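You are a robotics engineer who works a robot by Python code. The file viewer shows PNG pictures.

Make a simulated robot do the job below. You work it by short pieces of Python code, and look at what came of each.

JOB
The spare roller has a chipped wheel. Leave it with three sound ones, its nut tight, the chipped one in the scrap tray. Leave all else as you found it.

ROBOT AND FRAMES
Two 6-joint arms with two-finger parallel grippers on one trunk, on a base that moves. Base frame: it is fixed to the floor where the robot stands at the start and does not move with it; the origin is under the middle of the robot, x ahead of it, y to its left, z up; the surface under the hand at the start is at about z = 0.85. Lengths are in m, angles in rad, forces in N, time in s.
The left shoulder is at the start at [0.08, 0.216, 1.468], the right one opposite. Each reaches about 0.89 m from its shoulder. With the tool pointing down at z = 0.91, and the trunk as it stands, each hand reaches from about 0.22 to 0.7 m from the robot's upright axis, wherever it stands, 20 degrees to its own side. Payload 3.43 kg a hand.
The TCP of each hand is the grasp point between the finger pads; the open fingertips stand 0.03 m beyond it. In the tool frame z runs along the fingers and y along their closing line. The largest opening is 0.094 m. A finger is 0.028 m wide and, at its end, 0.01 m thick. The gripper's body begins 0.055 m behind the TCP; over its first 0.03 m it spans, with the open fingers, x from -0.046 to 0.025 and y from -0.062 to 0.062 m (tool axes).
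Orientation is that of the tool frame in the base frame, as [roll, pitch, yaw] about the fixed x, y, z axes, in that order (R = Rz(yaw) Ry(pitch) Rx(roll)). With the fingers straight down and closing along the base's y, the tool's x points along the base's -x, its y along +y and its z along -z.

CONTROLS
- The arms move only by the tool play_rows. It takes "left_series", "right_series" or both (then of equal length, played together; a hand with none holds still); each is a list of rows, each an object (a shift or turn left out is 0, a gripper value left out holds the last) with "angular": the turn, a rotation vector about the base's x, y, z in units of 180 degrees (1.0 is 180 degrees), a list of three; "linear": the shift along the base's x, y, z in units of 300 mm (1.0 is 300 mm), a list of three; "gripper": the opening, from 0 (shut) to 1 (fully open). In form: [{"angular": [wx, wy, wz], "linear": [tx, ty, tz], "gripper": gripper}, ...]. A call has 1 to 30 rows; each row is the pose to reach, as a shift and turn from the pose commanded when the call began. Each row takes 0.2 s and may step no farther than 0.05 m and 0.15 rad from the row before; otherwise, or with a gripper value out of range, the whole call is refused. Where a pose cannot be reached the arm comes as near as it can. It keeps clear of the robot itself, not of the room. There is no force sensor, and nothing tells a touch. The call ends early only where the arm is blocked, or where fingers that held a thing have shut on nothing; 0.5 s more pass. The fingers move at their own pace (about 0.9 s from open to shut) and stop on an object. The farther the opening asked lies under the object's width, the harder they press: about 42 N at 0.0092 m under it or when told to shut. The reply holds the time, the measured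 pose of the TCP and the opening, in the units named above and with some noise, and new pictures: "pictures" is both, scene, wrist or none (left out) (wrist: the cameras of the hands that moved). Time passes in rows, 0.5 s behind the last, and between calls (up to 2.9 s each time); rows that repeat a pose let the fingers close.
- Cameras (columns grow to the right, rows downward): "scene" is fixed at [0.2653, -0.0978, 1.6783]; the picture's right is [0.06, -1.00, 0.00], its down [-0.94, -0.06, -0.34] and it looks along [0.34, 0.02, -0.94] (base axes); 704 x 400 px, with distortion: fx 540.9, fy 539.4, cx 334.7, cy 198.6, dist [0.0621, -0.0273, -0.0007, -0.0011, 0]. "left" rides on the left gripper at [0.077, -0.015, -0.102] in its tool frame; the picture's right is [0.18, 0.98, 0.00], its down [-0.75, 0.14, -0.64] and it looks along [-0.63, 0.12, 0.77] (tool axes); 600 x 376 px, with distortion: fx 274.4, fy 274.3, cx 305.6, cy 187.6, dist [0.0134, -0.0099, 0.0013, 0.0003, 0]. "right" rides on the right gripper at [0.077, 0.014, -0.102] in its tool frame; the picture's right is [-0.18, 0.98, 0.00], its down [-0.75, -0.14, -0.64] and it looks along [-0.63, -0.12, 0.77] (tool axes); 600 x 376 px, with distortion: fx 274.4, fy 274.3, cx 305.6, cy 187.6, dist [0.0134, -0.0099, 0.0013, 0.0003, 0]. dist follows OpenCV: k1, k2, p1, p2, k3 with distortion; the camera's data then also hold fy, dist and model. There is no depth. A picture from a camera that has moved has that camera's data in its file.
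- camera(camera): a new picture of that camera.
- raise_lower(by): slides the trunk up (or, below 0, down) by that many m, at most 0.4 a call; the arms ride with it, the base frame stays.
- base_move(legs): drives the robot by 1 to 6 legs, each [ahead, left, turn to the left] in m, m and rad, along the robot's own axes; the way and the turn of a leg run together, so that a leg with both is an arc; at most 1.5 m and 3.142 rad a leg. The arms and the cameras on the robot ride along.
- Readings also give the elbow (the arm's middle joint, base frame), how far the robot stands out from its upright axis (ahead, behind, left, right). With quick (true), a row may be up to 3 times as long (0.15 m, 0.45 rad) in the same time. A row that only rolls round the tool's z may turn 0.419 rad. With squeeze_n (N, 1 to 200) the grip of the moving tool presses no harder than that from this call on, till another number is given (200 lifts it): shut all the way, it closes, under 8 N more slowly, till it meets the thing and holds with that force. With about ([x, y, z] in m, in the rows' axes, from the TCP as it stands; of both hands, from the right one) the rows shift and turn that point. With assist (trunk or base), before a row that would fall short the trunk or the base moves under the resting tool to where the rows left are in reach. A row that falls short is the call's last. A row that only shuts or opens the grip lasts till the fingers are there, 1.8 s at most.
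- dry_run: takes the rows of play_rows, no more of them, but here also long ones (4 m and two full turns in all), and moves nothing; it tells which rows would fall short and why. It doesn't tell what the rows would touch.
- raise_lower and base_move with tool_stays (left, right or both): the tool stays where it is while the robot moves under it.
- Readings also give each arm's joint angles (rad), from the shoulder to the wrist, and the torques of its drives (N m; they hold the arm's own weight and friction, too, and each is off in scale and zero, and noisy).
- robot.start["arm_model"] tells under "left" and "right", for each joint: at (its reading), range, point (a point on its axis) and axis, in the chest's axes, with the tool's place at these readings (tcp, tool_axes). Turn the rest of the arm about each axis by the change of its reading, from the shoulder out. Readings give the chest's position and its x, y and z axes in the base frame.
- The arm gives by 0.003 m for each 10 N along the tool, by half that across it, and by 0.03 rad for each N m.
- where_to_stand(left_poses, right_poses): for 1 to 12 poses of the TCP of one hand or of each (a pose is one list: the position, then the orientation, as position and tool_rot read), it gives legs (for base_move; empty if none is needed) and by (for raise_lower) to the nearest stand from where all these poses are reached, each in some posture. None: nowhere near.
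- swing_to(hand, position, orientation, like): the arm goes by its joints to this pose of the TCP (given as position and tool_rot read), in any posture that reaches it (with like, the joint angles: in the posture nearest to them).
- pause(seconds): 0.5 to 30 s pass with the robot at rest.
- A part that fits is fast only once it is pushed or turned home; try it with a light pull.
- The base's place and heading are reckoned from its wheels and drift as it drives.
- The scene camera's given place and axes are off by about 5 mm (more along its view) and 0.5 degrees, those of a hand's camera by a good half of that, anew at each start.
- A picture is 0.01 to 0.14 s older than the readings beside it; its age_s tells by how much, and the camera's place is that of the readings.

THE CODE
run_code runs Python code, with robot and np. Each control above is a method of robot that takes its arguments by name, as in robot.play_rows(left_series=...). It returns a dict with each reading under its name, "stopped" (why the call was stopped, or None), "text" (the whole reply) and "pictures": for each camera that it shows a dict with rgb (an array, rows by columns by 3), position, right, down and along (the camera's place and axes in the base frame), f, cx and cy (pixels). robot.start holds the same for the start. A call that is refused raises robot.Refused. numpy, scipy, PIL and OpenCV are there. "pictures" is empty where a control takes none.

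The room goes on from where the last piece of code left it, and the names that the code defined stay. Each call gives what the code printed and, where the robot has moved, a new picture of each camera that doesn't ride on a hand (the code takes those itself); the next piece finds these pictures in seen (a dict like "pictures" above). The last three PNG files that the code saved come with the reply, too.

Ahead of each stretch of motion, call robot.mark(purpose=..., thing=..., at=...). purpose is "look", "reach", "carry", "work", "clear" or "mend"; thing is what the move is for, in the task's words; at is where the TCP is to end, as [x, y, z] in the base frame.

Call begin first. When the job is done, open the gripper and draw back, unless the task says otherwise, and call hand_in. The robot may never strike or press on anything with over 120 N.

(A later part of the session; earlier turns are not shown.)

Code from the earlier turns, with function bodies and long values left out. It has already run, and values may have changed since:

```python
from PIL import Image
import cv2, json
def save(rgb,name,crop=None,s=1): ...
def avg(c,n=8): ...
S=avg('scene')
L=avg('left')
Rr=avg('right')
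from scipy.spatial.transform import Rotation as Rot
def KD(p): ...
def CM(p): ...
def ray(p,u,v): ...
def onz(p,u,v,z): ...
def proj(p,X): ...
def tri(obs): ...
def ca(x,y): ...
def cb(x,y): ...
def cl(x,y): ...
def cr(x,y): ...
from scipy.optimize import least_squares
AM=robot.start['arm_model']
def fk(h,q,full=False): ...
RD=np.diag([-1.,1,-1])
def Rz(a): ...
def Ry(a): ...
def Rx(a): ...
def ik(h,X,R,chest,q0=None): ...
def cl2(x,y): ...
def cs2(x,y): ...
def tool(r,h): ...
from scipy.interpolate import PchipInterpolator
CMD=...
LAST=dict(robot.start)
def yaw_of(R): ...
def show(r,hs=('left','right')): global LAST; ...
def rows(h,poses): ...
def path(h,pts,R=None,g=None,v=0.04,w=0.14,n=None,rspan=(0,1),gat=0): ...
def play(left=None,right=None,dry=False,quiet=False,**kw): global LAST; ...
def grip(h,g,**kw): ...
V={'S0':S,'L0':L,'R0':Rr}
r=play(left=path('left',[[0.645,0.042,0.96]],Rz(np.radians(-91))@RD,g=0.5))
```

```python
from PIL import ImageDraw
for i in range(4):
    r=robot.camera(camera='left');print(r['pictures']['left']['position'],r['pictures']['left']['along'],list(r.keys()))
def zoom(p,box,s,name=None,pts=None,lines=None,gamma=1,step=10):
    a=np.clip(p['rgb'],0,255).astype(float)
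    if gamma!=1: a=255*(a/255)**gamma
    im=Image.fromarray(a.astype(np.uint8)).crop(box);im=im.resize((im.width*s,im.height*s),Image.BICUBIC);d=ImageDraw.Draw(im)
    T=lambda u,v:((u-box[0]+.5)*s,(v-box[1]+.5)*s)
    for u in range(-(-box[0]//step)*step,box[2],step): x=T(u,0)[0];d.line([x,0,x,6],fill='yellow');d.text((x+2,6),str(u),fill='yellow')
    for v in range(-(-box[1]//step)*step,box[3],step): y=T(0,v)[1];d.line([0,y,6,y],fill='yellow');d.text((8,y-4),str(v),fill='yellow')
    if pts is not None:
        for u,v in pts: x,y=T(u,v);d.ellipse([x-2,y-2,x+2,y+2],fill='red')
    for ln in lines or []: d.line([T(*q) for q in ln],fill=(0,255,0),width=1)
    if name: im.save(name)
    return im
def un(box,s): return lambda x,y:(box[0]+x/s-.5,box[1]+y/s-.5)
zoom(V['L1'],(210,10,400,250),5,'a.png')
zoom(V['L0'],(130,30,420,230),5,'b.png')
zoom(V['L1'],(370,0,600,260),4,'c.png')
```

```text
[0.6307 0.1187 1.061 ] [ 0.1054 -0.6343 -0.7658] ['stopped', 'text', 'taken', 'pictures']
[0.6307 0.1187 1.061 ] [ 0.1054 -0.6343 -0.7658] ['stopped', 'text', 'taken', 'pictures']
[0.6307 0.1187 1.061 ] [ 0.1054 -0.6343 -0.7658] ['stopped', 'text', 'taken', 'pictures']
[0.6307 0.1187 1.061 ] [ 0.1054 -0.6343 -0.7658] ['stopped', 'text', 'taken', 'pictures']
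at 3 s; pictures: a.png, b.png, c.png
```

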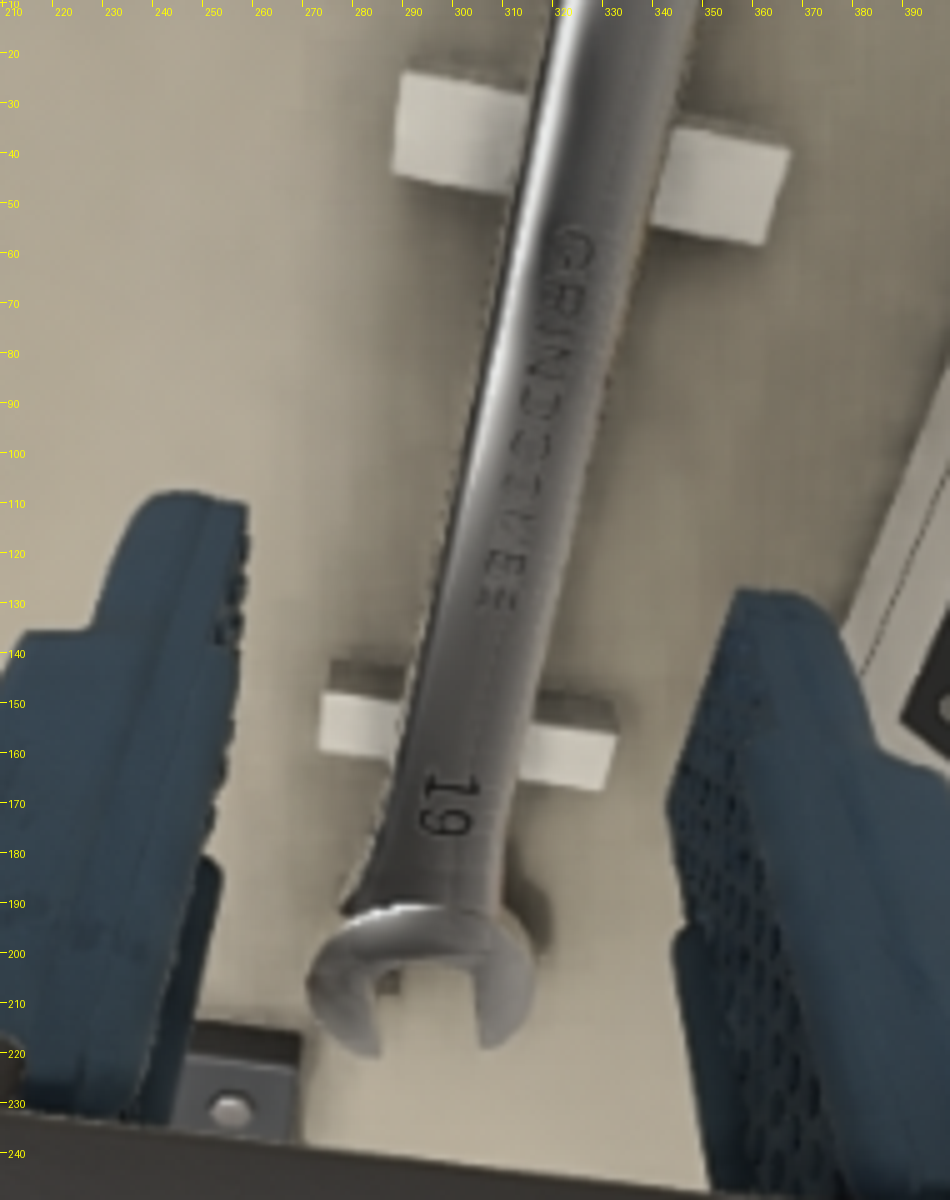

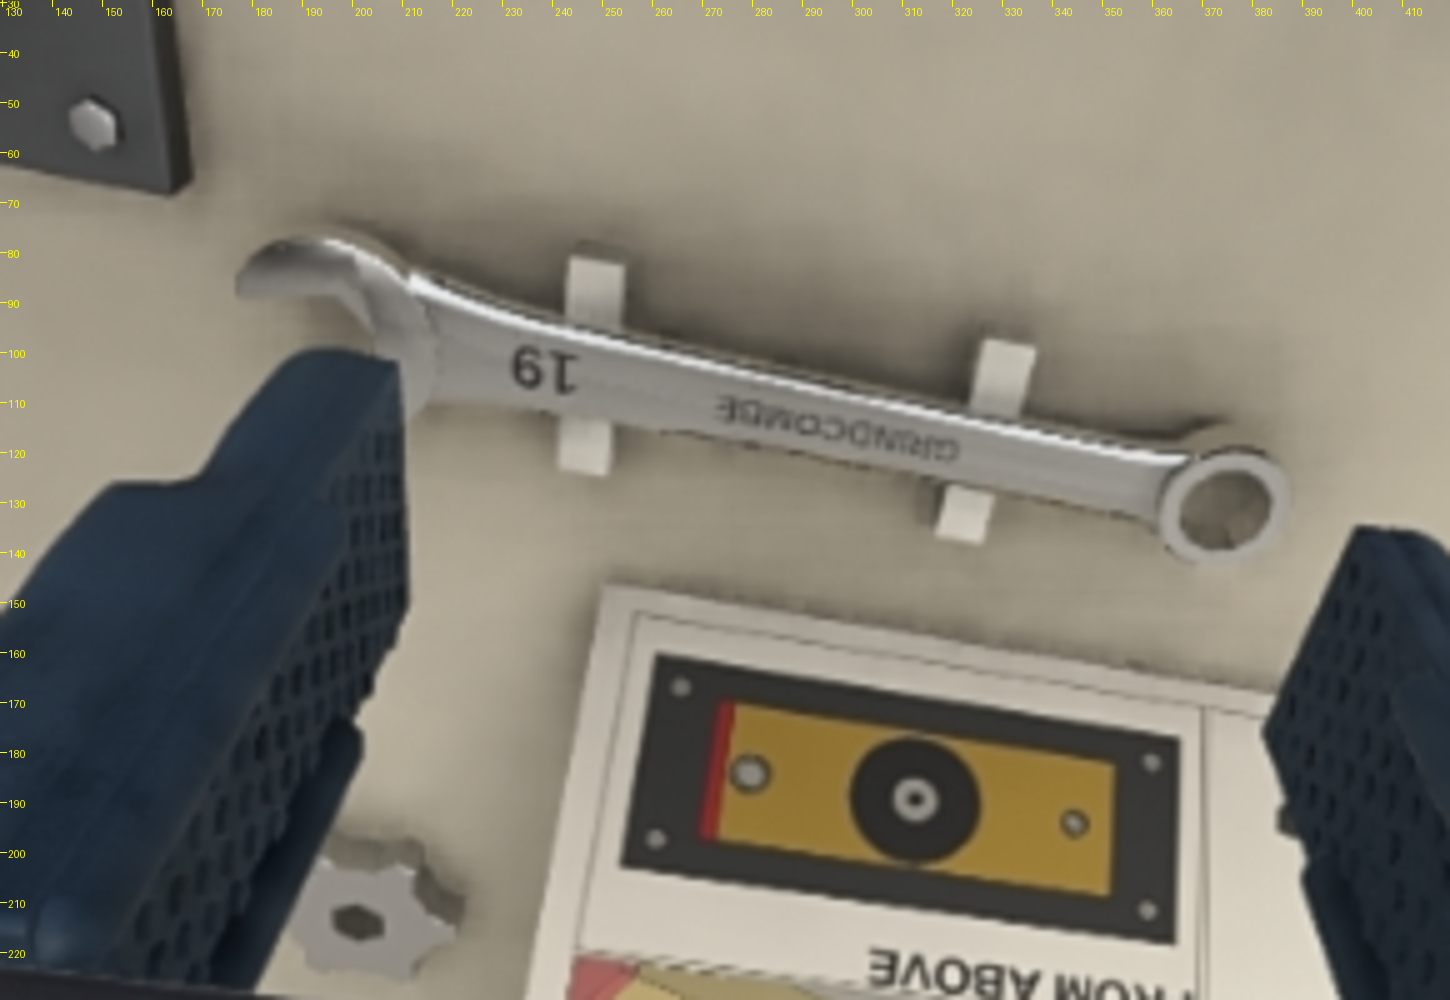

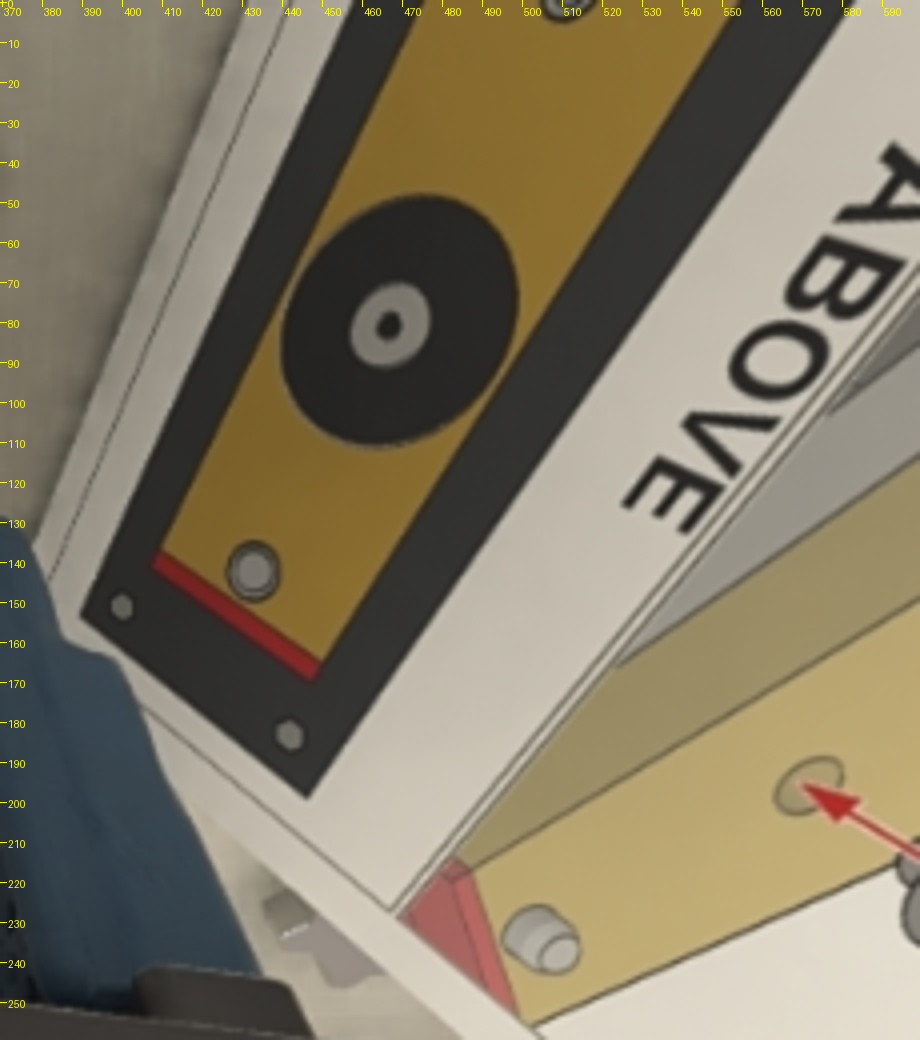

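```python
A=un((210,10),5);B=un((130,30),5);C=un((370,0),4)
OB=[]
def ob(n,**k):
    for v,uv in k.items(): OB.append((n,v,np.array(uv,float)))
ob('r2a',L1=A(391,173),L0=B(983,338),S0=cs2(432,320))
ob('r2b',L1=A(402,70),L0=B(1036,346),S0=cs2(377,317))
ob('r2c',L1=A(764,246),L0=B(935,536),S0=cs2(458,104))
ob('r2d',L1=A(792,149),L0=B(983,544))
ob('r1a',L1=A(318,750),L0=B(569,256),S0=cs2(865,345))
ob('r1b',L1=A(322,690),L0=B(626,264),S0=cs2(808,342))
ob('r1c',L1=A(602,791),L0=B(557,468),S0=cs2(882,135),R0=(600-23.7-.5,376-120-33.5-.5))
ob('r1d',L1=A(618,735),L0=B(608,476),S0=cs2(826,133),R0=(600-14.3-.5,376-120-34.2-.5))
ob('jawtipN',L1=A(381,1057),L0=B(237,296),S0=cs2(1185,272))
ob('jawtipF',L1=A(481,1049),S0=cs2(1168,187))
ob('boltFL',L1=A(231,1111),L0=B(93,124),S0=ca(181,250))
ob('plateFL',L1=A(300,1065),L0=B(173,196),S0=ca(125,201))
ob('plateFLb',L1=A(303,1032),L0=B(193,180))
ob('dot1',L1=C(122,607),L0=B(681,686),R0=(600-2.5-.5,376-120-4.8-.5))
ob('dot2',L1=C(290,735),L0=B(656,838))
ob('dot3',L1=C(254,571),L0=B(750,774))
ob('dot4',L1=C(389,325),L0=B(915,799))
ob('c1',L1=C(79,615),L0=B(655,652),R0=(600-10.8-.5,376-120-10.2-.5))
ob('c2',L1=C(307,800),L0=B(620,866))
ob('c3',L1=C(390,910),L0=B(577,950))
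ob('board',L0=B(604,583),S0=cb(92,604))
ob('loose',L0=B(358,922),S0=cb(343,224))
ob('n19',L1=A(449,805),L0=B(545,370),S0=cs2(882,236))
ob('boltNL',S0=ca(152,685),R0=cr(322,1506),L1=(322/2-.5,443/2-.5))
ob('plateNL',S0=ca(86,748),R0=cr(228,1597),L1=(298/2-.5,417/2-.5))
FT=[]  # view, uv, (sx, y)
FT+=[('L0',B(1355,526),(1,.0469)),('L0',B(1263,733),(-1,.0469)),('L0',B(399,362),(1,-.0469)),('L0',B(410,603),(-1,-.0469)),
     ('L1',A(737,589),(1,.0236)),('L1',A(666,803),(-1,.0236)),('L1',A(248,504),(1,-.0236)),
     ('R0',(424/2-.5,268/2-.5),(1,-.0469)),('R0',(459/2-.5,347/2-.5),(-1,-.0469)),('R0',(783/2-.5,207/2-.5),(1,.0469)),('R0',(782/2-.5,300/2-.5),(-1,.0469))]
MOUNT={}
for c,h,p in (('L','left',L),('R','right',Rr)):
    X,R=tool(robot.start,h);MOUNT[c]=dict(p,position=R.T@(p['position']-X),right=R.T@p['right'],down=R.T@p['down'],along=R.T@p['along']);print(c,MOUNT[c]['position'],MOUNT[c]['along'])
X,R=tool(LAST,'left');print(R.T@(V['L1']['position']-X),R.T@V['L1']['along'])
def corr(p,x):
    M=CM(p);M2=M@Rot.from_rotvec(x[3:6]).as_matrix()
    return dict(p,position=p['position']+M@x[:3],right=M2[:,0],down=M2[:,1],along=M2[:,2])
CAL={c:np.zeros(6) for c in 'SLR'};PT={};VD={}
OLD={'S0','S1','L0','L1','R0'};DR=np.zeros(3)
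def drift(p,d):
    Q=Rz(d[2]);c=np.array([.6,-.1,0]);return dict(p,position=Q@(p['position']-c)+c+[d[0],d[1],0],right=Q@p['right'],down=Q@p['down'],along=Q@p['along'])
def cam(v):
    p=corr(V[v],CAL[v[0]]+VD.get(v,0));return drift(p,DR) if v in OLD else p
def BA(verbose=True,extra=None):
    global DR,FP
    names=sorted({n for n,_,_ in OB});views=sorted({v for _,v,_ in OB})
    for n in names:
        if n not in PT: PT[n]=tri([(cam(v),*uv) for m,v,uv in OB if m==n])[0]
    x0=np.r_[CAL['S'],CAL['L'],CAL['R'],.014,.03,DR,np.zeros(6*len(views)),np.concatenate([PT[n] for n in names])]
    o=23+6*len(views)
    byv={v:([names.index(n) for n,w,_ in OB if w==v],np.array([uv for _,w,uv in OB if w==v])) for v in views}
    def f(x,det=False):
        c={'S':x[:6],'L':x[6:12],'R':x[12:18]};res=[];Pp=x[o:].reshape(-1,3)
        for i,v in enumerate(views):
            d=x[23+6*i:29+6*i];p=corr(V[v],c[v[0]]+d)
            if v in OLD: p=drift(p,x[20:23])
            e=proj(p,Pp[byv[v][0]])-byv[v][1];res+=[e.ravel()/.5,d/np.r_[[.0004]*3,[.0012 if v[0]!='S' else .0004]*3]]
            if det: print(v,'rms',np.sqrt((e**2).mean()).round(2),[(names[j],ee.round(1)) for j,ee in zip(byv[v][0],e) if np.abs(ee).max()>1.2])
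        for v,uv,(sx,y) in FT:
            e=proj(corr(MOUNT[v[0]],c[v[0]]),[sx*x[18],y,x[19]])[0]-uv;res.append(e/.8)
            if det and np.abs(e).max()>1.2: print('ft',v,sx,y,e)
        res+=[x[:6]/np.r_[.005,.005,.01,[.009]*3],x[6:12]/np.r_[.003,.003,.006,[.005]*3],x[12:18]/np.r_[.003,.003,.006,[.005]*3],[(x[18]-.014)/.0005,(x[19]-.03)/.0005],x[20:23]/np.r_[.01,.01,.02]]
        if extra: res.append(extra(dict(zip(names,Pp))))
        return np.concatenate(res)
    s=least_squares(f,x0,x_scale=.001,loss='soft_l1',f_scale=2.);x=s.x
    CAL.update(S=x[:6],L=x[6:12],R=x[12:18]);DR=x[20:23];FP=x[18:20]
    for i,v in enumerate(views): VD[v]=x[23+6*i:29+6*i]
    sd=np.sqrt(np.diag(np.linalg.pinv(s.jac.T@s.jac)))[o:].reshape(-1,3)
    for n,p in zip(names,x[o:].reshape(-1,3)): PT[n]=p
    f(x,True);print(CAL,x[18:23])
    if verbose:
        for n,e in zip(names,sd):
            if verbose is True or n in verbose: print(n,PT[n],(e*1000).round(1))
OLD=set();BA()
```

```text
L [ 0.0792 -0.0147 -0.1012] [-0.6295  0.119   0.7679]
R [ 0.0776  0.0149 -0.1024] [-0.6312 -0.1184  0.7665]
[ 0.0771 -0.0163 -0.1016] [-0.6314  0.1153  0.7667]
L0 rms 0.15 []
L1 rms 0.09 []
R0 rms 0.13 []
S0 rms 0.23 []
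{'S': array([-0.0027, -0.0045,  0.0026,  0.0048, -0.008 ,  0.0014]), 'L': array([ 0.0003,  0.0018,  0.0115,  0.0067,  0.    , -0.0003]), 'R': array([-0.0004,  0.0007,  0.0025,  0.0001,  0.0112, -0.0029])} [ 0.0134  0.03    0.      0.     -0.    ]
board [ 0.7099 -0.0094  0.8542] [2.9 0.8 4.9]
boltFL [ 0.6179 -0.111   0.8642] [0.6 1.  1.4]
boltNL [ 0.5242 -0.1101  0.8641] [0.6 0.9 1. ]
c1 [0.7168 0.0061 0.8705] [0.9 0.7 1.4]
c2 [0.7438 0.0061 0.9193] [1.2 0.9 1.4]
c3 [ 0.7539 -0.0002  0.9364] [1.2 0.9 1.3]
dot1 [0.7209 0.0132 0.8774] [0.9 0.7 1.4]
dot2 [0.7404 0.0131 0.9117] [1.2 0.8 1.5]
dot3 [0.7311 0.0328 0.8946] [1.2 0.8 1.7]
dot4 [0.7316 0.0733 0.8948] [1.4 0.6 2. ]
jawtipF [ 0.6651 -0.0813  0.8671] [0.8 1.1 1.5]
jawtipN [ 0.646  -0.086   0.8678] [0.7 0.9 1.4]
loose [ 0.8362 -0.0741  0.8607] [3.1 1.2 3.3]
n19 [ 0.65   -0.023   0.8688] [0.6 0.8 1.4]
plateFL [ 0.6306 -0.0994  0.8599] [0.7 1.  1.4]
plateFLb [ 0.6302 -0.099   0.8508] [0.7 1.2 1.7]
plateNL [ 0.5128 -0.0978  0.8597] [0.6 0.9 1. ]
r1a [ 0.6274 -0.0201  0.8623] [0.6 0.8 1.4]
r1b [ 0.627  -0.0084  0.8623] [0.6 0.7 1.4]
r1c [ 0.6759 -0.0207  0.862 ] [0.7 0.7 1.3]
r1d [ 0.6761 -0.0093  0.8619] [0.7 0.7 1.3]
r2a [0.6286 0.0683 0.8622] [0.6 0.5 1.6]
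r2b [0.6285 0.0798 0.8622] [0.6 0.5 1.6]
r2c [0.6772 0.068  0.8631] [0.8 0.6 1.9]
r2d [0.6774 0.0794 0.863 ] [0.8 0.6 2.1]
at 3 s; pictures: none, as the robot has not moved
```

```python
for c,sg in (('L',-1),('R',1)):
    al=np.array([-.631,-sg*.118,.767]);al/=np.linalg.norm(al);ri=np.cross([0,0,-1],al);ri/=np.linalg.norm(ri)
    if ri[1]<0: ri=-ri
    MOUNT[c].update(position=np.array([.0773,sg*.0145,-.102]),along=al,right=ri,down=np.cross(al,ri));print(ri,np.cross(al,ri))
ob('stud',S0=ca(454,278),R0=cr(325,775));ob('toothL',S0=ca(287,297),R0=cr(160,870))
BA(['stud','toothL','loose','n19','r2a','r2c','plateFLb'])
print(onz(cam('S0'),150,310,.85),onz(cam('S0'),510,337,.85))
for b in (0.2,0.22,0.235):
  for dz in (0.04,0.03,0.02,0.01):
    ch=np.array([b,0,1.468+dz])
    print(b,dz,'nut',ik('right',np.array([.568,-.157,1.015]),RD,ch),'wheel',ik('right',np.array([.836,-.074,.882]),RD,ch))
```

```text
[0.1838 0.983  0.    ] [-0.7538  0.141  -0.6418]
[-0.1838  0.983   0.    ] [-0.7538 -0.141  -0.6418]
L0 rms 0.13 []
L1 rms 0.1 []
R0 rms 0.13 []
S0 rms 0.21 []
{'S': array([-0.0038, -0.0025,  0.0029,  0.0062, -0.0074,  0.0003]), 'L': array([ 0.0006, -0.001 ,  0.0111,  0.0022,  0.001 , -0.0005]), 'R': array([ 0.0003,  0.0013,  0.0021,  0.0035,  0.0089, -0.004 ])} [ 0.0134  0.03   -0.     -0.     -0.    ]
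loose [ 0.8358 -0.0731  0.8605] [3.  1.2 3.3]
n19 [ 0.6499 -0.0224  0.8668] [0.6 0.7 1.4]
plateFLb [ 0.63   -0.0985  0.8493] [0.7 1.1 1.7]
r2a [0.6285 0.0694 0.8597] [0.5 0.5 1.5]
r2c [0.6774 0.0691 0.8607] [0.7 0.6 1.8]
stud [ 0.5715 -0.157   0.9639] [1.1 0.9 1.1]
toothL [ 0.5714 -0.1283  0.9518] [1.  1.  1.1]
[0.3755 0.197  0.85  ] [ 0.3695 -0.3403  0.85  ]
0.2 0.04 nut (array([-0.2 , -0.15,  0.  ,  2.07,  0.  , -1.93,  0.2 ]), np.float64(0.0)) wheel (array([-0.25,  0.83,  0.  ,  0.22,  0.  , -1.01,  0.25]), np.float64(0.0246))
0.2 0.03 nut (array([-0.2 , -0.14,  0.  ,  2.1 ,  0.  , -1.96,  0.2 ]), np.float64(0.0)) wheel (array([-0.25,  0.84,  0.  ,  0.22,  0.  , -1.03,  0.25]), np.float64(0.0194))
0.2 0.02 nut (array([-0.2 , -0.13,  0.  ,  2.12,  0.  , -1.99,  0.2 ]), np.float64(0.0)) wheel (array([-0.25,  0.85,  0.  ,  0.22,  0.  , -1.05,  0.25]), np.float64(0.0143))
0.2 0.01 nut (array([-0.2 , -0.13,  0.  ,  2.15,  0.  , -2.01,  0.2 ]), np.float64(0.0037)) wheel (array([-0.25,  0.87,  0.  ,  0.22,  0.  , -1.07,  0.25]), np.float64(0.0093))
0.22 0.04 nut (array([-0.21, -0.2 ,  0.  ,  2.12,  0.  , -1.92,  0.21]), np.float64(0.0)) wheel (array([-0.26,  0.82,  0.  ,  0.22,  0.  , -1.02,  0.26]), np.float64(0.011))
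0.22 0.03 nut (array([-0.21, -0.19,  0.  ,  2.15,  0.  , -1.95,  0.21]), np.float64(0.0)) wheel (array([-0.26,  0.83,  0.  ,  0.22,  0.  , -1.04,  0.26]), np.float64(0.0057))
0.22 0.02 nut (array([-0.21, -0.19,  0.  ,  2.17,  0.  , -1.99,  0.21]), np.float64(0.0)) wheel (array([-0.26,  0.84,  0.  ,  0.22,  0.  , -1.06,  0.26]), np.float64(0.0005))
0.22 0.01 nut (array([-0.21, -0.18,  0.  ,  2.2 ,  0.  , -2.01,  0.21]), np.float64(0.0029)) wheel (array([-0.26,  0.74,  0.  ,  0.47,  0.  , -1.2 ,  0.26]), np.float64(0.0))
0.235 0.04 nut (array([-0.23, -0.24,  0.  ,  2.16,  0.  , -1.92,  0.23]), np.float64(0.0)) wheel (array([-0.27,  0.81,  0.  ,  0.22,  0.  , -1.02,  0.27]), np.float64(0.0009))
0.235 0.03 nut (array([-0.23, -0.24,  0.  ,  2.18,  0.  , -1.95,  0.23]), np.float64(0.0)) wheel (array([-0.27,  0.7 ,  0.  ,  0.46,  0.  , -1.17,  0.27]), np.float64(0.0))
0.235 0.02 nut (array([-0.23, -0.23,  0.  ,  2.21,  0.  , -1.98,  0.23]), np.float64(0.0)) wheel (array([-0.27,  0.66,  0.  ,  0.58,  0.  , -1.24,  0.27]), np.float64(0.0))
0.235 0.01 nut (array([-0.23, -0.22,  0.  ,  2.23,  0.  , -2.01,  0.23]), np.float64(0.0019)) wheel (array([-0.27,  0.63,  0.  ,  0.67,  0.  , -1.3 ,  0.27]), np.float64(0.0))
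at 3 s; pictures: none, as the robot has not moved
```

```python
robot.mark(purpose='reach',thing='spanner (step up to the bench)',at=[0.645,0.042,0.96])
r=robot.raise_lower(by=0.025,tool_stays='left');show(r)
r=robot.base_move(legs=[[0.23,0,0]],tool_stays='left');show(r);print(r['text'])
OLD={'S0','S1','L0','L1','R0'}
V['L2']=avg('left');V['S2']=avg('scene');V['R2']=avg('right')
for n,v in zip('abc',('L2','S2','R2')): save(V[v]['rgb'],n+'.png',s=2)
```

```text
t 4.5 stopped None chest [0.0011, -0.0002, 1.4933]
left [0.6463 0.0411 0.9594] err mm [ 1.3 -0.9 -0.6] yaw -91.02 rot err deg [-0.06 -0.15 -0.02] gap 0.0472 
  q [-0.3, 0.824, 0.0, 0.515, 0.0, -1.335, -1.288] tau [-0.54, 21.1, 0.67, 6.51, -0.07, -0.12, -0.05]
right [ 0.436  -0.3293  1.0248] err mm [ 0.1  0.5 25.6] yaw 0.03 rot err deg [-0.03  0.06  0.03] gap 0.0939 
  q [0.311, 0.084, 0.0, 1.902, 0.0, -1.988, -0.311] tau [0.2, 11.68, -0.95, 6.89, -0.07, -0.2, -0.01]
t 9.7 stopped None chest [0.235, 0.0003, 1.4938]
left [0.649  0.0415 0.9594] err mm [ 4.  -0.5 -0.6] yaw -91.02 rot err deg [-0.06 -0.15 -0.02] gap 0.0472 
  q [-0.482, 0.061, 0.0, 1.723, -0.002, -1.782, -1.107] tau [-0.13, 10.41, 0.56, 6.38, -0.01, -0.06, -0.11]
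right [ 0.6688 -0.3298  1.0261] err mm [232.9   0.   26.9] yaw 0.03 rot err deg [-0.03 -0.    0.03] gap 0.0939 
  q [0.311, 0.084, 0.0, 1.902, 0.0, -1.988, -0.311] tau [0.38, 11.23, -1.15, 6.62, -0.04, -0.08, -0.03]
time: 9.7
left_position: [0.649, 0.0415, 0.9594]
left_tool_rot: [3.139, 0.001, 1.553]
left_finger_gap: 0.0472
left_joint angles: [-0.482, 0.061, 0.0, 1.723, -0.002, -1.782, -1.107]
left_joint torques: [-0.13, 10.41, 0.56, 6.38, -0.01, -0.06, -0.11]
left_elbow: [0.3671, 0.1865, 1.1329]
right_position: [0.6688, -0.3298, 1.0261]
right_tool_rot: [-3.141, 0.0, -3.141]
right_finger_gap: 0.0939
right_joint angles: [0.311, 0.084, 0.0, 1.902, 0.0, -1.988, -0.311]
right_joint torques: [0.38, 11.23, -1.15, 6.62, -0.04, -0.08, -0.03]
right_elbow: [0.3787, -0.2373, 1.1345]
trunk travel left (down, up): [-0.825, 0.015]
robot x, y, heading: [0.2324, -0.0005, -0.006]
stands out: [0.484, 0.373, 0.31, 0.391]
chest position: [0.235, 0.0003, 1.4938]
chest axes: [[1.0, -0.0005, 0.0002], [0.0005, 1.0, 0.0001], [-0.0002, -0.0001, 1.0]]
at 10 s; pictures: scene, a.png, b.png, c.png
```

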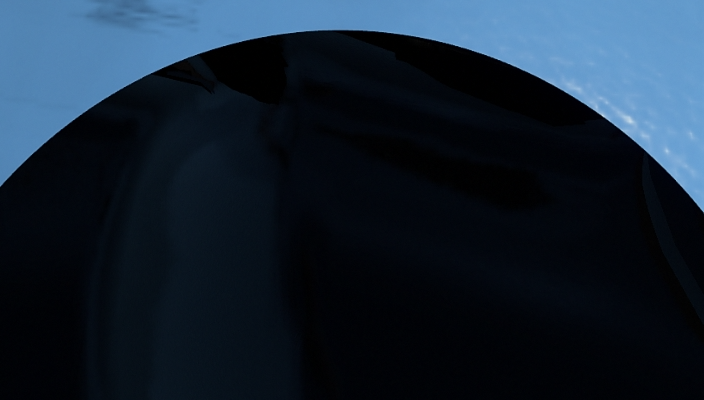

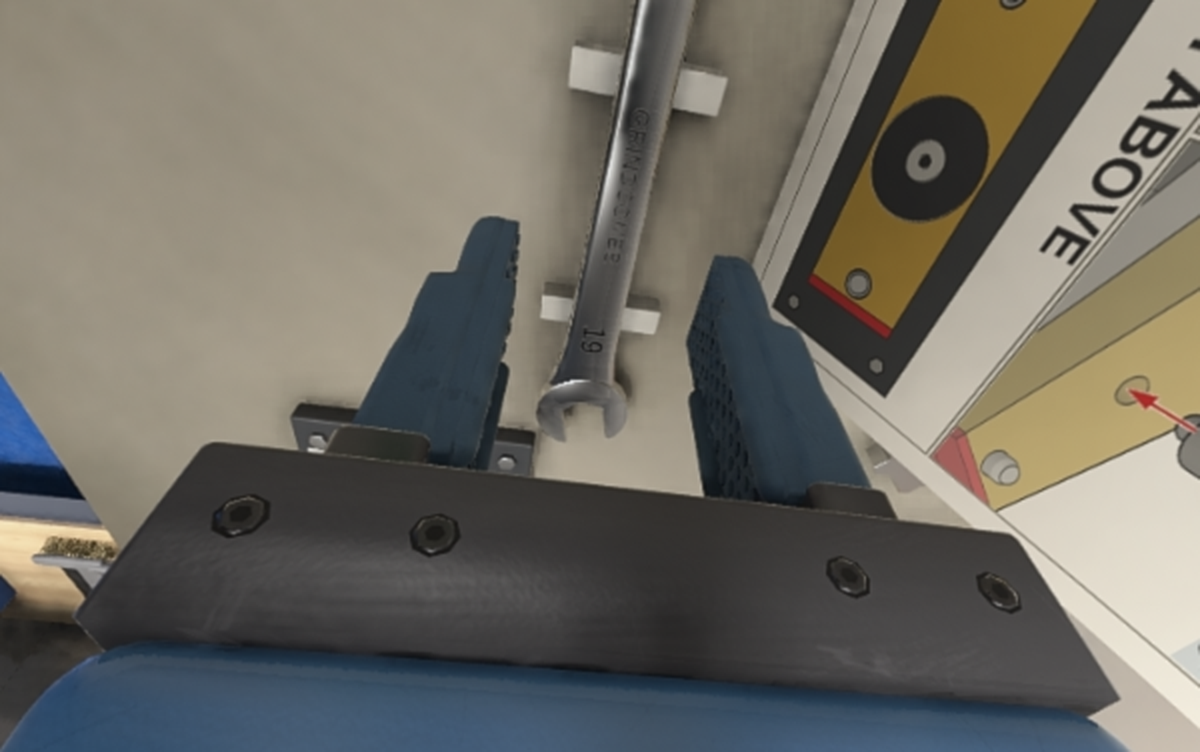

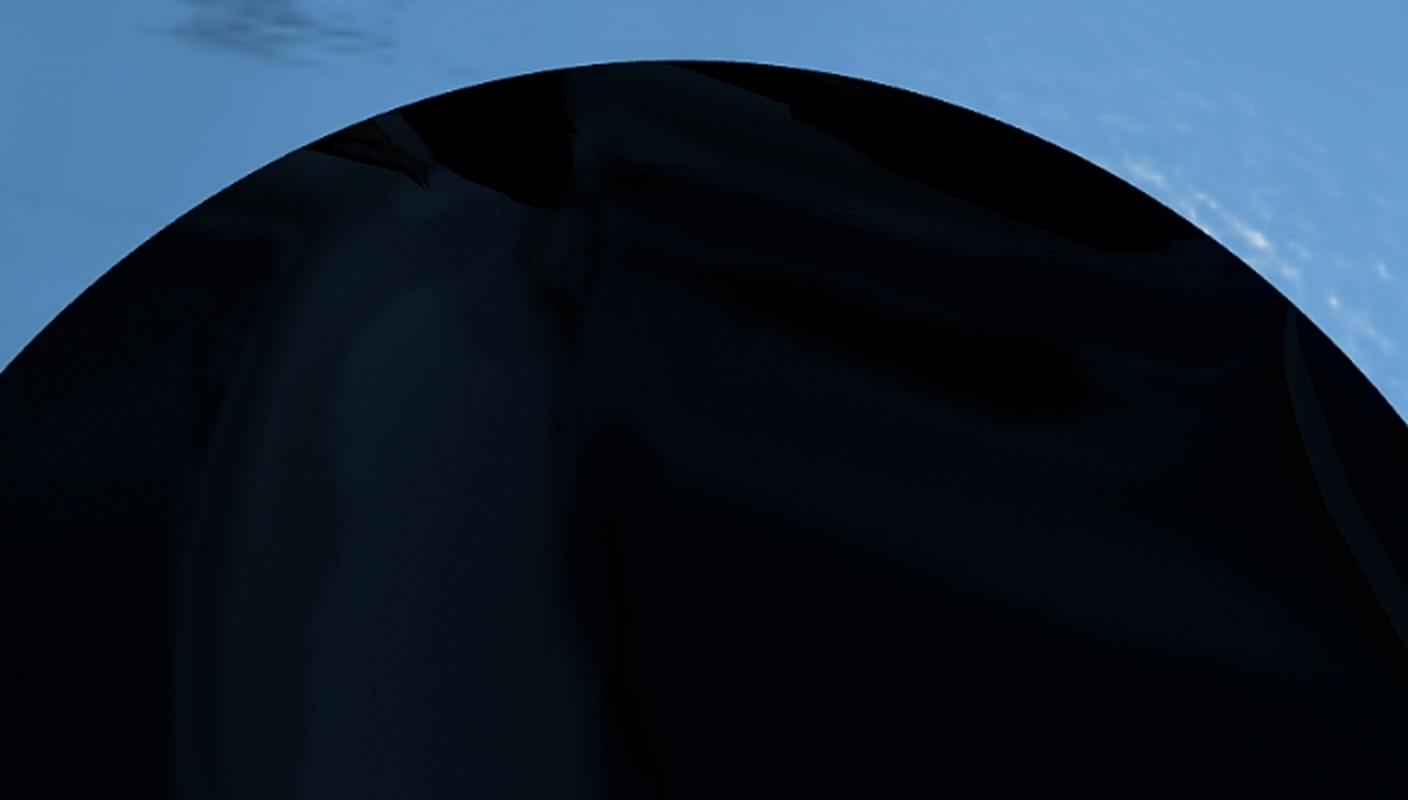

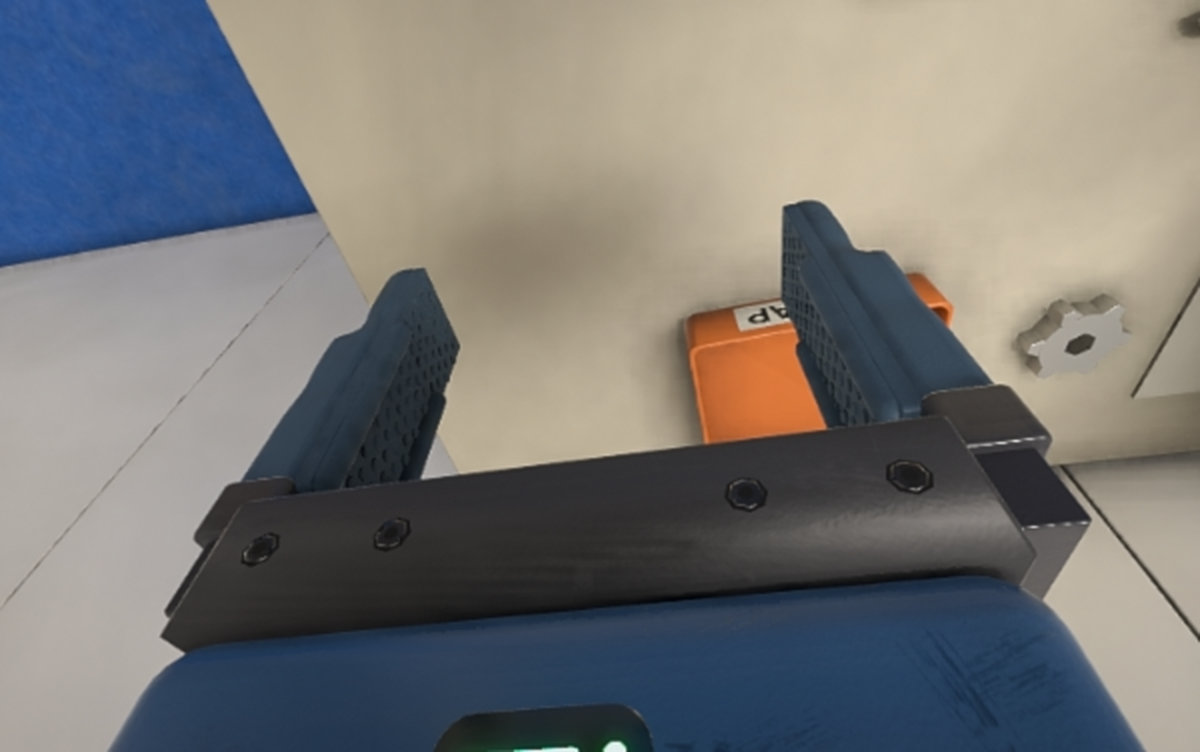

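```python
print(V['S2']['position'])
def gray(v): return cv2.cvtColor(V[v]['rgb'].astype(np.uint8),cv2.COLOR_RGB2GRAY)
def track(a,b,skip=()):
    o=[(n,uv) for n,v,uv in OB if v==a and n not in skip];p0=np.array([uv for _,uv in o],np.float32)
    g=(p0+proj(cam(b),[PT[n] for n,_ in o])-proj(cam(a),[PT[n] for n,_ in o])).astype(np.float32)
    p1,st,er=cv2.calcOpticalFlowPyrLK(gray(a),gray(b),p0,g.copy(),winSize=(9,9),maxLevel=0,flags=cv2.OPTFLOW_USE_INITIAL_FLOW)
    for (n,_),q,gg,e in zip(o,p1,g,er):
        print(n,(q-gg).round(1),e,end='; ');ob(n,**{b:q})
track('L1','L2',skip=('c1',))
ob('loose',R2=(1080/2-.5,344/2-.5))
BA(['stud','toothL','loose','n19','r2a','r2c','plateFLb','jawtipN','jawtipF','r1a'])
zoom(V['L2'],(255,150,335,235),12,'a.png');zoom(V['R2'],(490,130,600,210),10,'b.png');zoom(V['L2'],(260,0,370,200),6,'c.png')
```

```text
[ 0.2653 -0.0978  1.6783]
r2a [ 3.9 -0.7] [10.4182]; r2b [4.1 0.1] [8.9915]; r2c [ 3.4 -0.7] [6.4066]; r2d [3.3 0. ] [7.3295]; r1a [ 3.5 -1.1] [13.7114]; r1b [ 3.2 -0.1] [10.3113]; r1c [ 2.7 -1. ] [8.9035]; r1d [ 2.9 -0.3] [6.2623]; jawtipN [3.2 0.3] [6.1705]; jawtipF [2.2 0.2] [6.2697]; boltFL [ 2.4 -0.7] [8.696]; plateFL [ 2.9 -0.3] [4.1559]; plateFLb [ 2.8 -0.5] [5.1115]; dot1 [ 3.2 -0.6] [5.1184]; dot2 [ 3.3 -0.7] [5.5652]; dot3 [ 3.3 -0.5] [6.8862]; dot4 [ 3.8 -0.6] [5.2504]; c2 [ 3.3 -0.5] [6.6809]; c3 [ 3.3 -0.8] [7.0505]; n19 [-1.  -1.2] [10.9799]; boltNL [ 3.9 -0.4] [18.7751]; plateNL [ 2.7 -0.4] [7.8881]; L0 rms 0.18 []
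L1 rms 0.2 []
L2 rms 0.51 [('n19', array([3.1, 0.6]))]
R0 rms 0.11 []
R2 rms 0.12 []
S0 rms 0.22 []
{'S': array([-0.0038, -0.003 ,  0.0034,  0.0056, -0.0074,  0.0005]), 'L': array([ 0.0006, -0.001 ,  0.0112,  0.0027,  0.0008, -0.0002]), 'R': array([ 0.0003,  0.0012,  0.0022,  0.003 ,  0.0086, -0.004 ])} [0.0134 0.03   0.0023 0.0003 0.0012]
jawtipF [ 0.6671 -0.0802  0.8658] [0.7 1.1 1.4]
jawtipN [ 0.6484 -0.0852  0.866 ] [0.7 1.  1.3]
loose [ 0.8377 -0.0726  0.8601] [1.4 1.  1.6]
n19 [ 0.6514 -0.0217  0.8668] [0.7 0.8 1.3]
plateFLb [ 0.6325 -0.0984  0.8487] [0.7 1.1 1.5]
r1a [ 0.6296 -0.0192  0.8593] [0.6 0.8 1.3]
r2a [0.6307 0.0699 0.8591] [0.6 0.6 1.5]
r2c [0.6795 0.0695 0.8603] [0.7 0.6 1.7]
stud [ 0.5738 -0.1566  0.9637] [1.3 1.1 1.1]
toothL [ 0.5737 -0.128   0.9516] [1.2 1.1 1.1]
at 10 s; pictures: a.png, b.png, c.png
```

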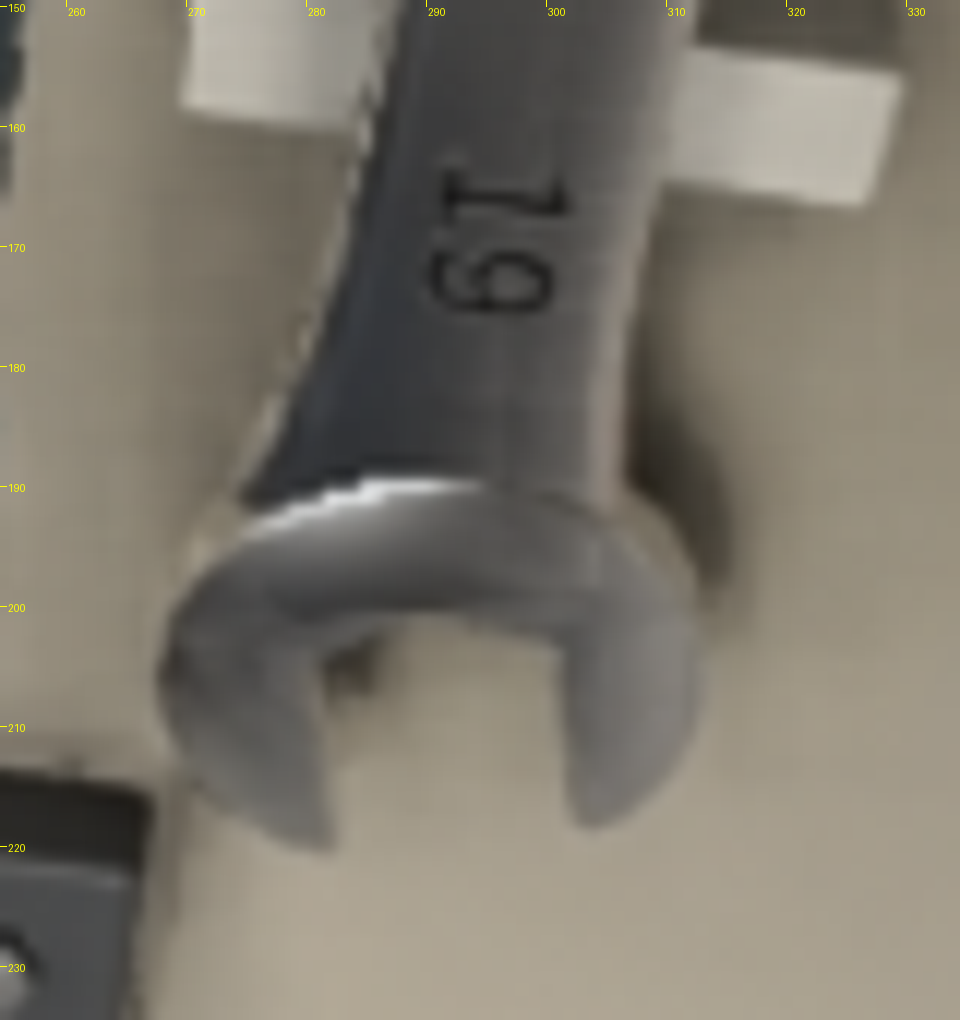

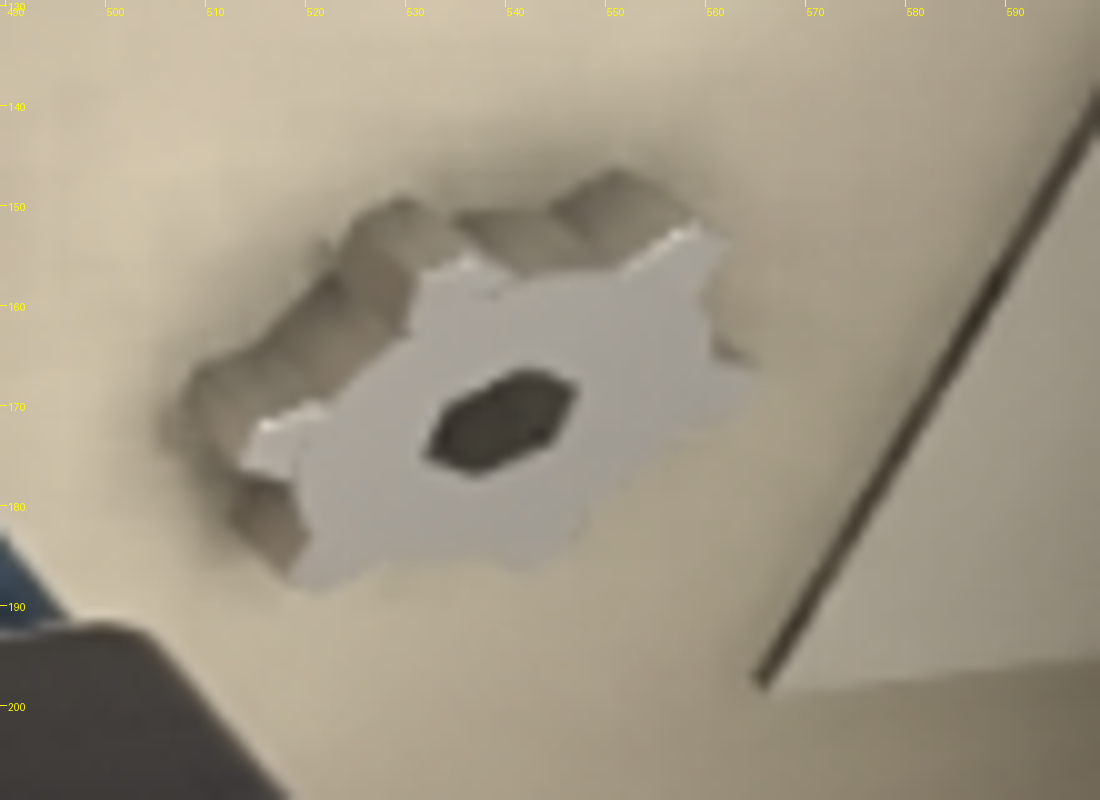

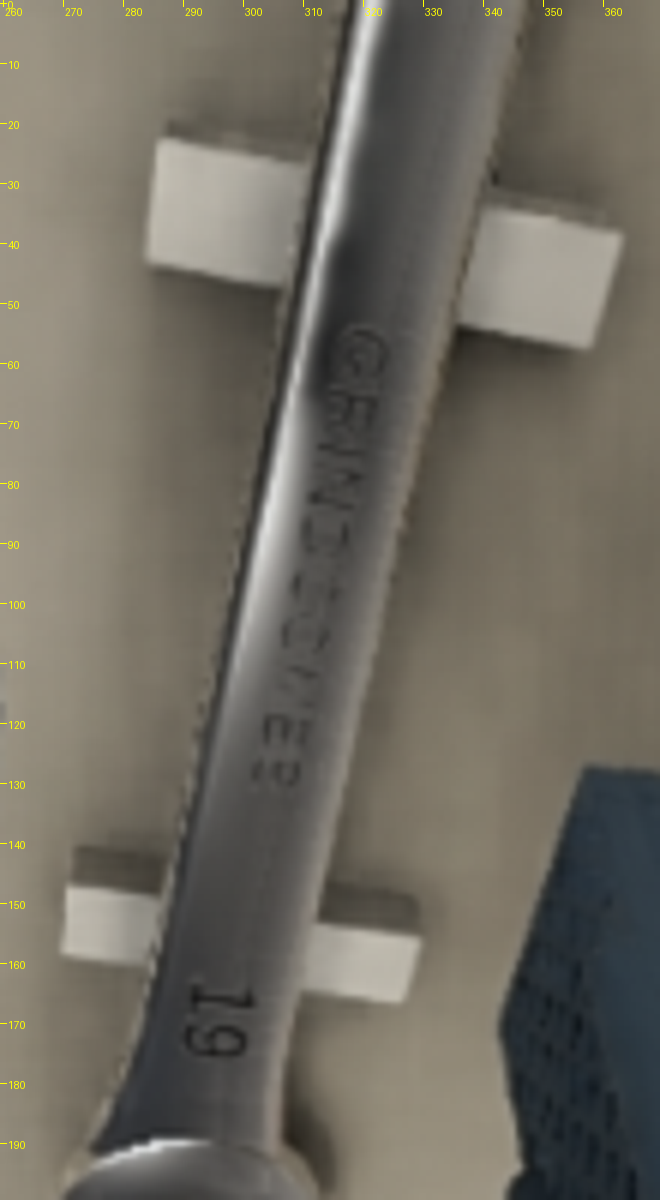

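```python
OB[:]=[o for o in OB if not(o[0]=='n19' and o[1]=='L2')]
A=un((255,150),12);C=un((260,0),6)
ob('n19',L2=A(497,240));BA(['stud','n19','plateFLb'])
p=cam('L2')
for l,r_ in (((331,0),(528,30)),((292,220),(474,250)),((243,480),(400,505)),((203,700),(353,720)),((160,920),(310,940))):
    a=onz(p,*C(*l),.864);b=onz(p,*C(*r_),.864);print(a,b,(a+b)/2,b[0]-a[0])
J={n:onz(p,*A(*xy),.867) for n,xy in dict(tN=(337,850),rN=(318,660),tF=(572,820),rF=(556,650),th=(430,612)).items()};print(J)
for a,b in (('tN','rN'),('tF','rF')): d=J[a]-J[b];print(np.degrees(np.arctan2(d[1],d[0])))
def ortho(p,c,z,half=.04,res=.0001):
    n=int(2*half/res);g=(np.arange(n)-n/2+.5)*res
    Yg,Xg=np.meshgrid(c[1]-g,c[0]-g)
    uv=proj(p,np.c_[Xg.ravel(),Yg.ravel(),np.full(Xg.size,z)]).reshape(n,n,2).astype(np.float32)
    im=Image.fromarray(np.clip(cv2.remap(p['rgb'].astype(np.float32),uv[...,0],uv[...,1],cv2.INTER_CUBIC),0,255).astype(np.uint8))
    d=ImageDraw.Draw(im)
    for k in np.arange(-half,half+1e-6,.01):
        for l in np.arange(-half,half+1e-6,.01):
            x=n/2+k/res;y=n/2+l/res;d.line([x-3,y,x+3,y],fill='yellow');d.line([x,y-3,x,y+3],fill='yellow')
    return im
ortho(p,(.655,-.07),.867).save('a.png')
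ortho(cam('S0'),PT['stud'],.962).save('b.png')
```

```text
L0 rms 0.16 []
L1 rms 0.16 []
L2 rms 0.2 []
R0 rms 0.11 []
R2 rms 0.13 []
S0 rms 0.21 []
{'S': array([-0.0038, -0.003 ,  0.0035,  0.0056, -0.0075,  0.0006]), 'L': array([ 0.0006, -0.001 ,  0.0112,  0.0028,  0.001 , -0.0001]), 'R': array([ 0.0003,  0.0012,  0.0022,  0.003 ,  0.0087, -0.004 ])} [0.0134 0.03   0.0024 0.0003 0.0013]
n19 [ 0.6522 -0.022   0.8663] [0.6 0.8 1.2]
plateFLb [ 0.6326 -0.0984  0.8487] [0.7 1.1 1.5]
stud [ 0.5739 -0.1567  0.9637] [1.3 1.1 1.1]
[0.6456 0.096  0.864 ] [0.6646 0.0968 0.864 ] [0.6551 0.0964 0.864 ] 0.01895759291022714
[0.6452 0.0771 0.864 ] [0.6641 0.0775 0.864 ] [0.6546 0.0773 0.864 ] 0.018905339987548397
[0.6443 0.0507 0.864 ] [0.6622 0.0509 0.864 ] [0.6532 0.0508 0.864 ] 0.01789731189911603
[0.6435 0.0239 0.864 ] [0.6621 0.0244 0.864 ] [0.6528 0.0242 0.864 ] 0.01857377251497183
[ 0.6423 -0.0084  0.864 ] [ 0.6627 -0.0082  0.864 ] [ 0.6525 -0.0083  0.864 ] 0.02045784724585109
{'tN': array([ 0.6482, -0.084 ,  0.867 ]), 'rN': array([ 0.6444, -0.0632,  0.867 ]), 'tF': array([ 0.6665, -0.0774,  0.867 ]), 'rF': array([ 0.6623, -0.0591,  0.867 ]), 'th': array([ 0.6522, -0.0568,  0.867 ])}
-79.46648088489857
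-77.06538704184914
at 10 s; pictures: a.png, b.png
```

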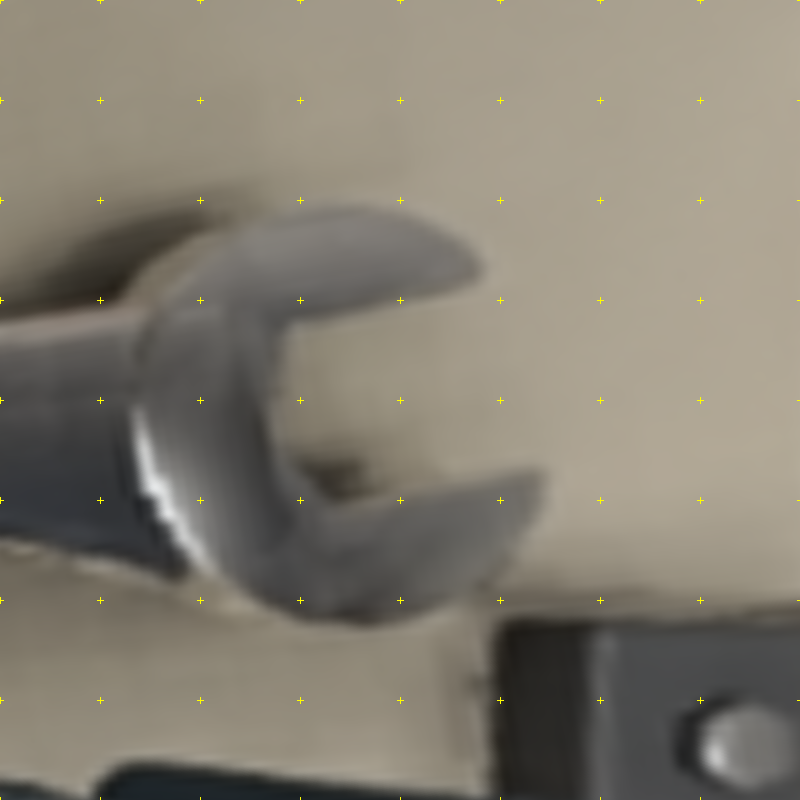

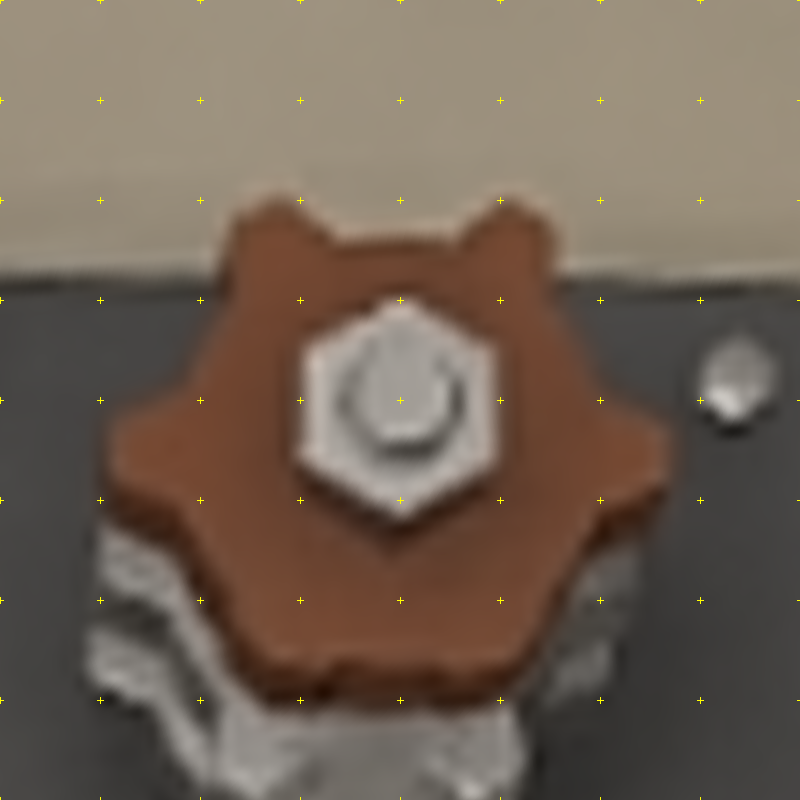

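```python
print('ring edge',onz(cam('L0'),*cl2(1212,425),.868),'rest',PT['r2d'])
def tcp_from_cam(v):
    p=V[v];m=MOUNT[v[0]];R=CM(p)@CM(m).T;return p['position']-R@m['position']
print(tcp_from_cam('L2'),tcp_from_cam('R2'))
CMD['left'][0]=(np.array(LAST['left_position'])+tcp_from_cam('L2'))/2
CMD['right'][0]=(np.array(LAST['right_position'])+tcp_from_cam('R2'))/2
G_SP=np.array([.655,.0985,.8835]);R_SP=Rz(np.radians(-91.3))@RD
pl=path('left',[[.655,.0985,.915],G_SP],R_SP,g=.45,v=.02)
pr=path('right',[[.6166,-.2015,1.012]],Rz(np.radians(120))@RD)
play(pl,pr,dry=True)
robot.mark(purpose='reach',thing='spanner',at=G_SP.tolist())
r=play(pl,pr)
V['L3']=avg('left');V['R3']=avg('right')
for n,v in zip('ab',('L3','R3')): save(V[v]['rgb'],n+'.png',s=2)
```

```text
ring edge [0.658 0.117 0.868] rest [0.6795 0.0809 0.8608]
[0.6487 0.0413 0.9588] [ 0.6699 -0.3294  1.0243]
18 rows every row is in reach
t 13.8 stopped None chest [0.2354, 0.0004, 1.4938]
left [0.6555 0.0982 0.885 ] err mm [ 0.5 -0.3  1.5] yaw -91.02 rot err deg [-0.06 -0.15  0.28] gap 0.0424 
  q [-0.332, 0.017, 0.0, 1.539, 0.0, -1.555, -1.257] tau [-0.4, 9.27, 0.53, 6.58, -0.03, -0.05, -0.03]
right [ 0.6175 -0.2009  1.0128] err mm [0.9 0.6 0.8] yaw 120.13 rot err deg [-0.08 -0.09  0.13] gap 0.0939 
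  q [-0.051, -0.115, 0.0, 2.082, -0.002, -1.965, -2.047] tau [0.51, 7.27, -1.22, 6.19, -0.02, 0.03, 0.05]
at 14 s; pictures: scene, a.png, b.png
```

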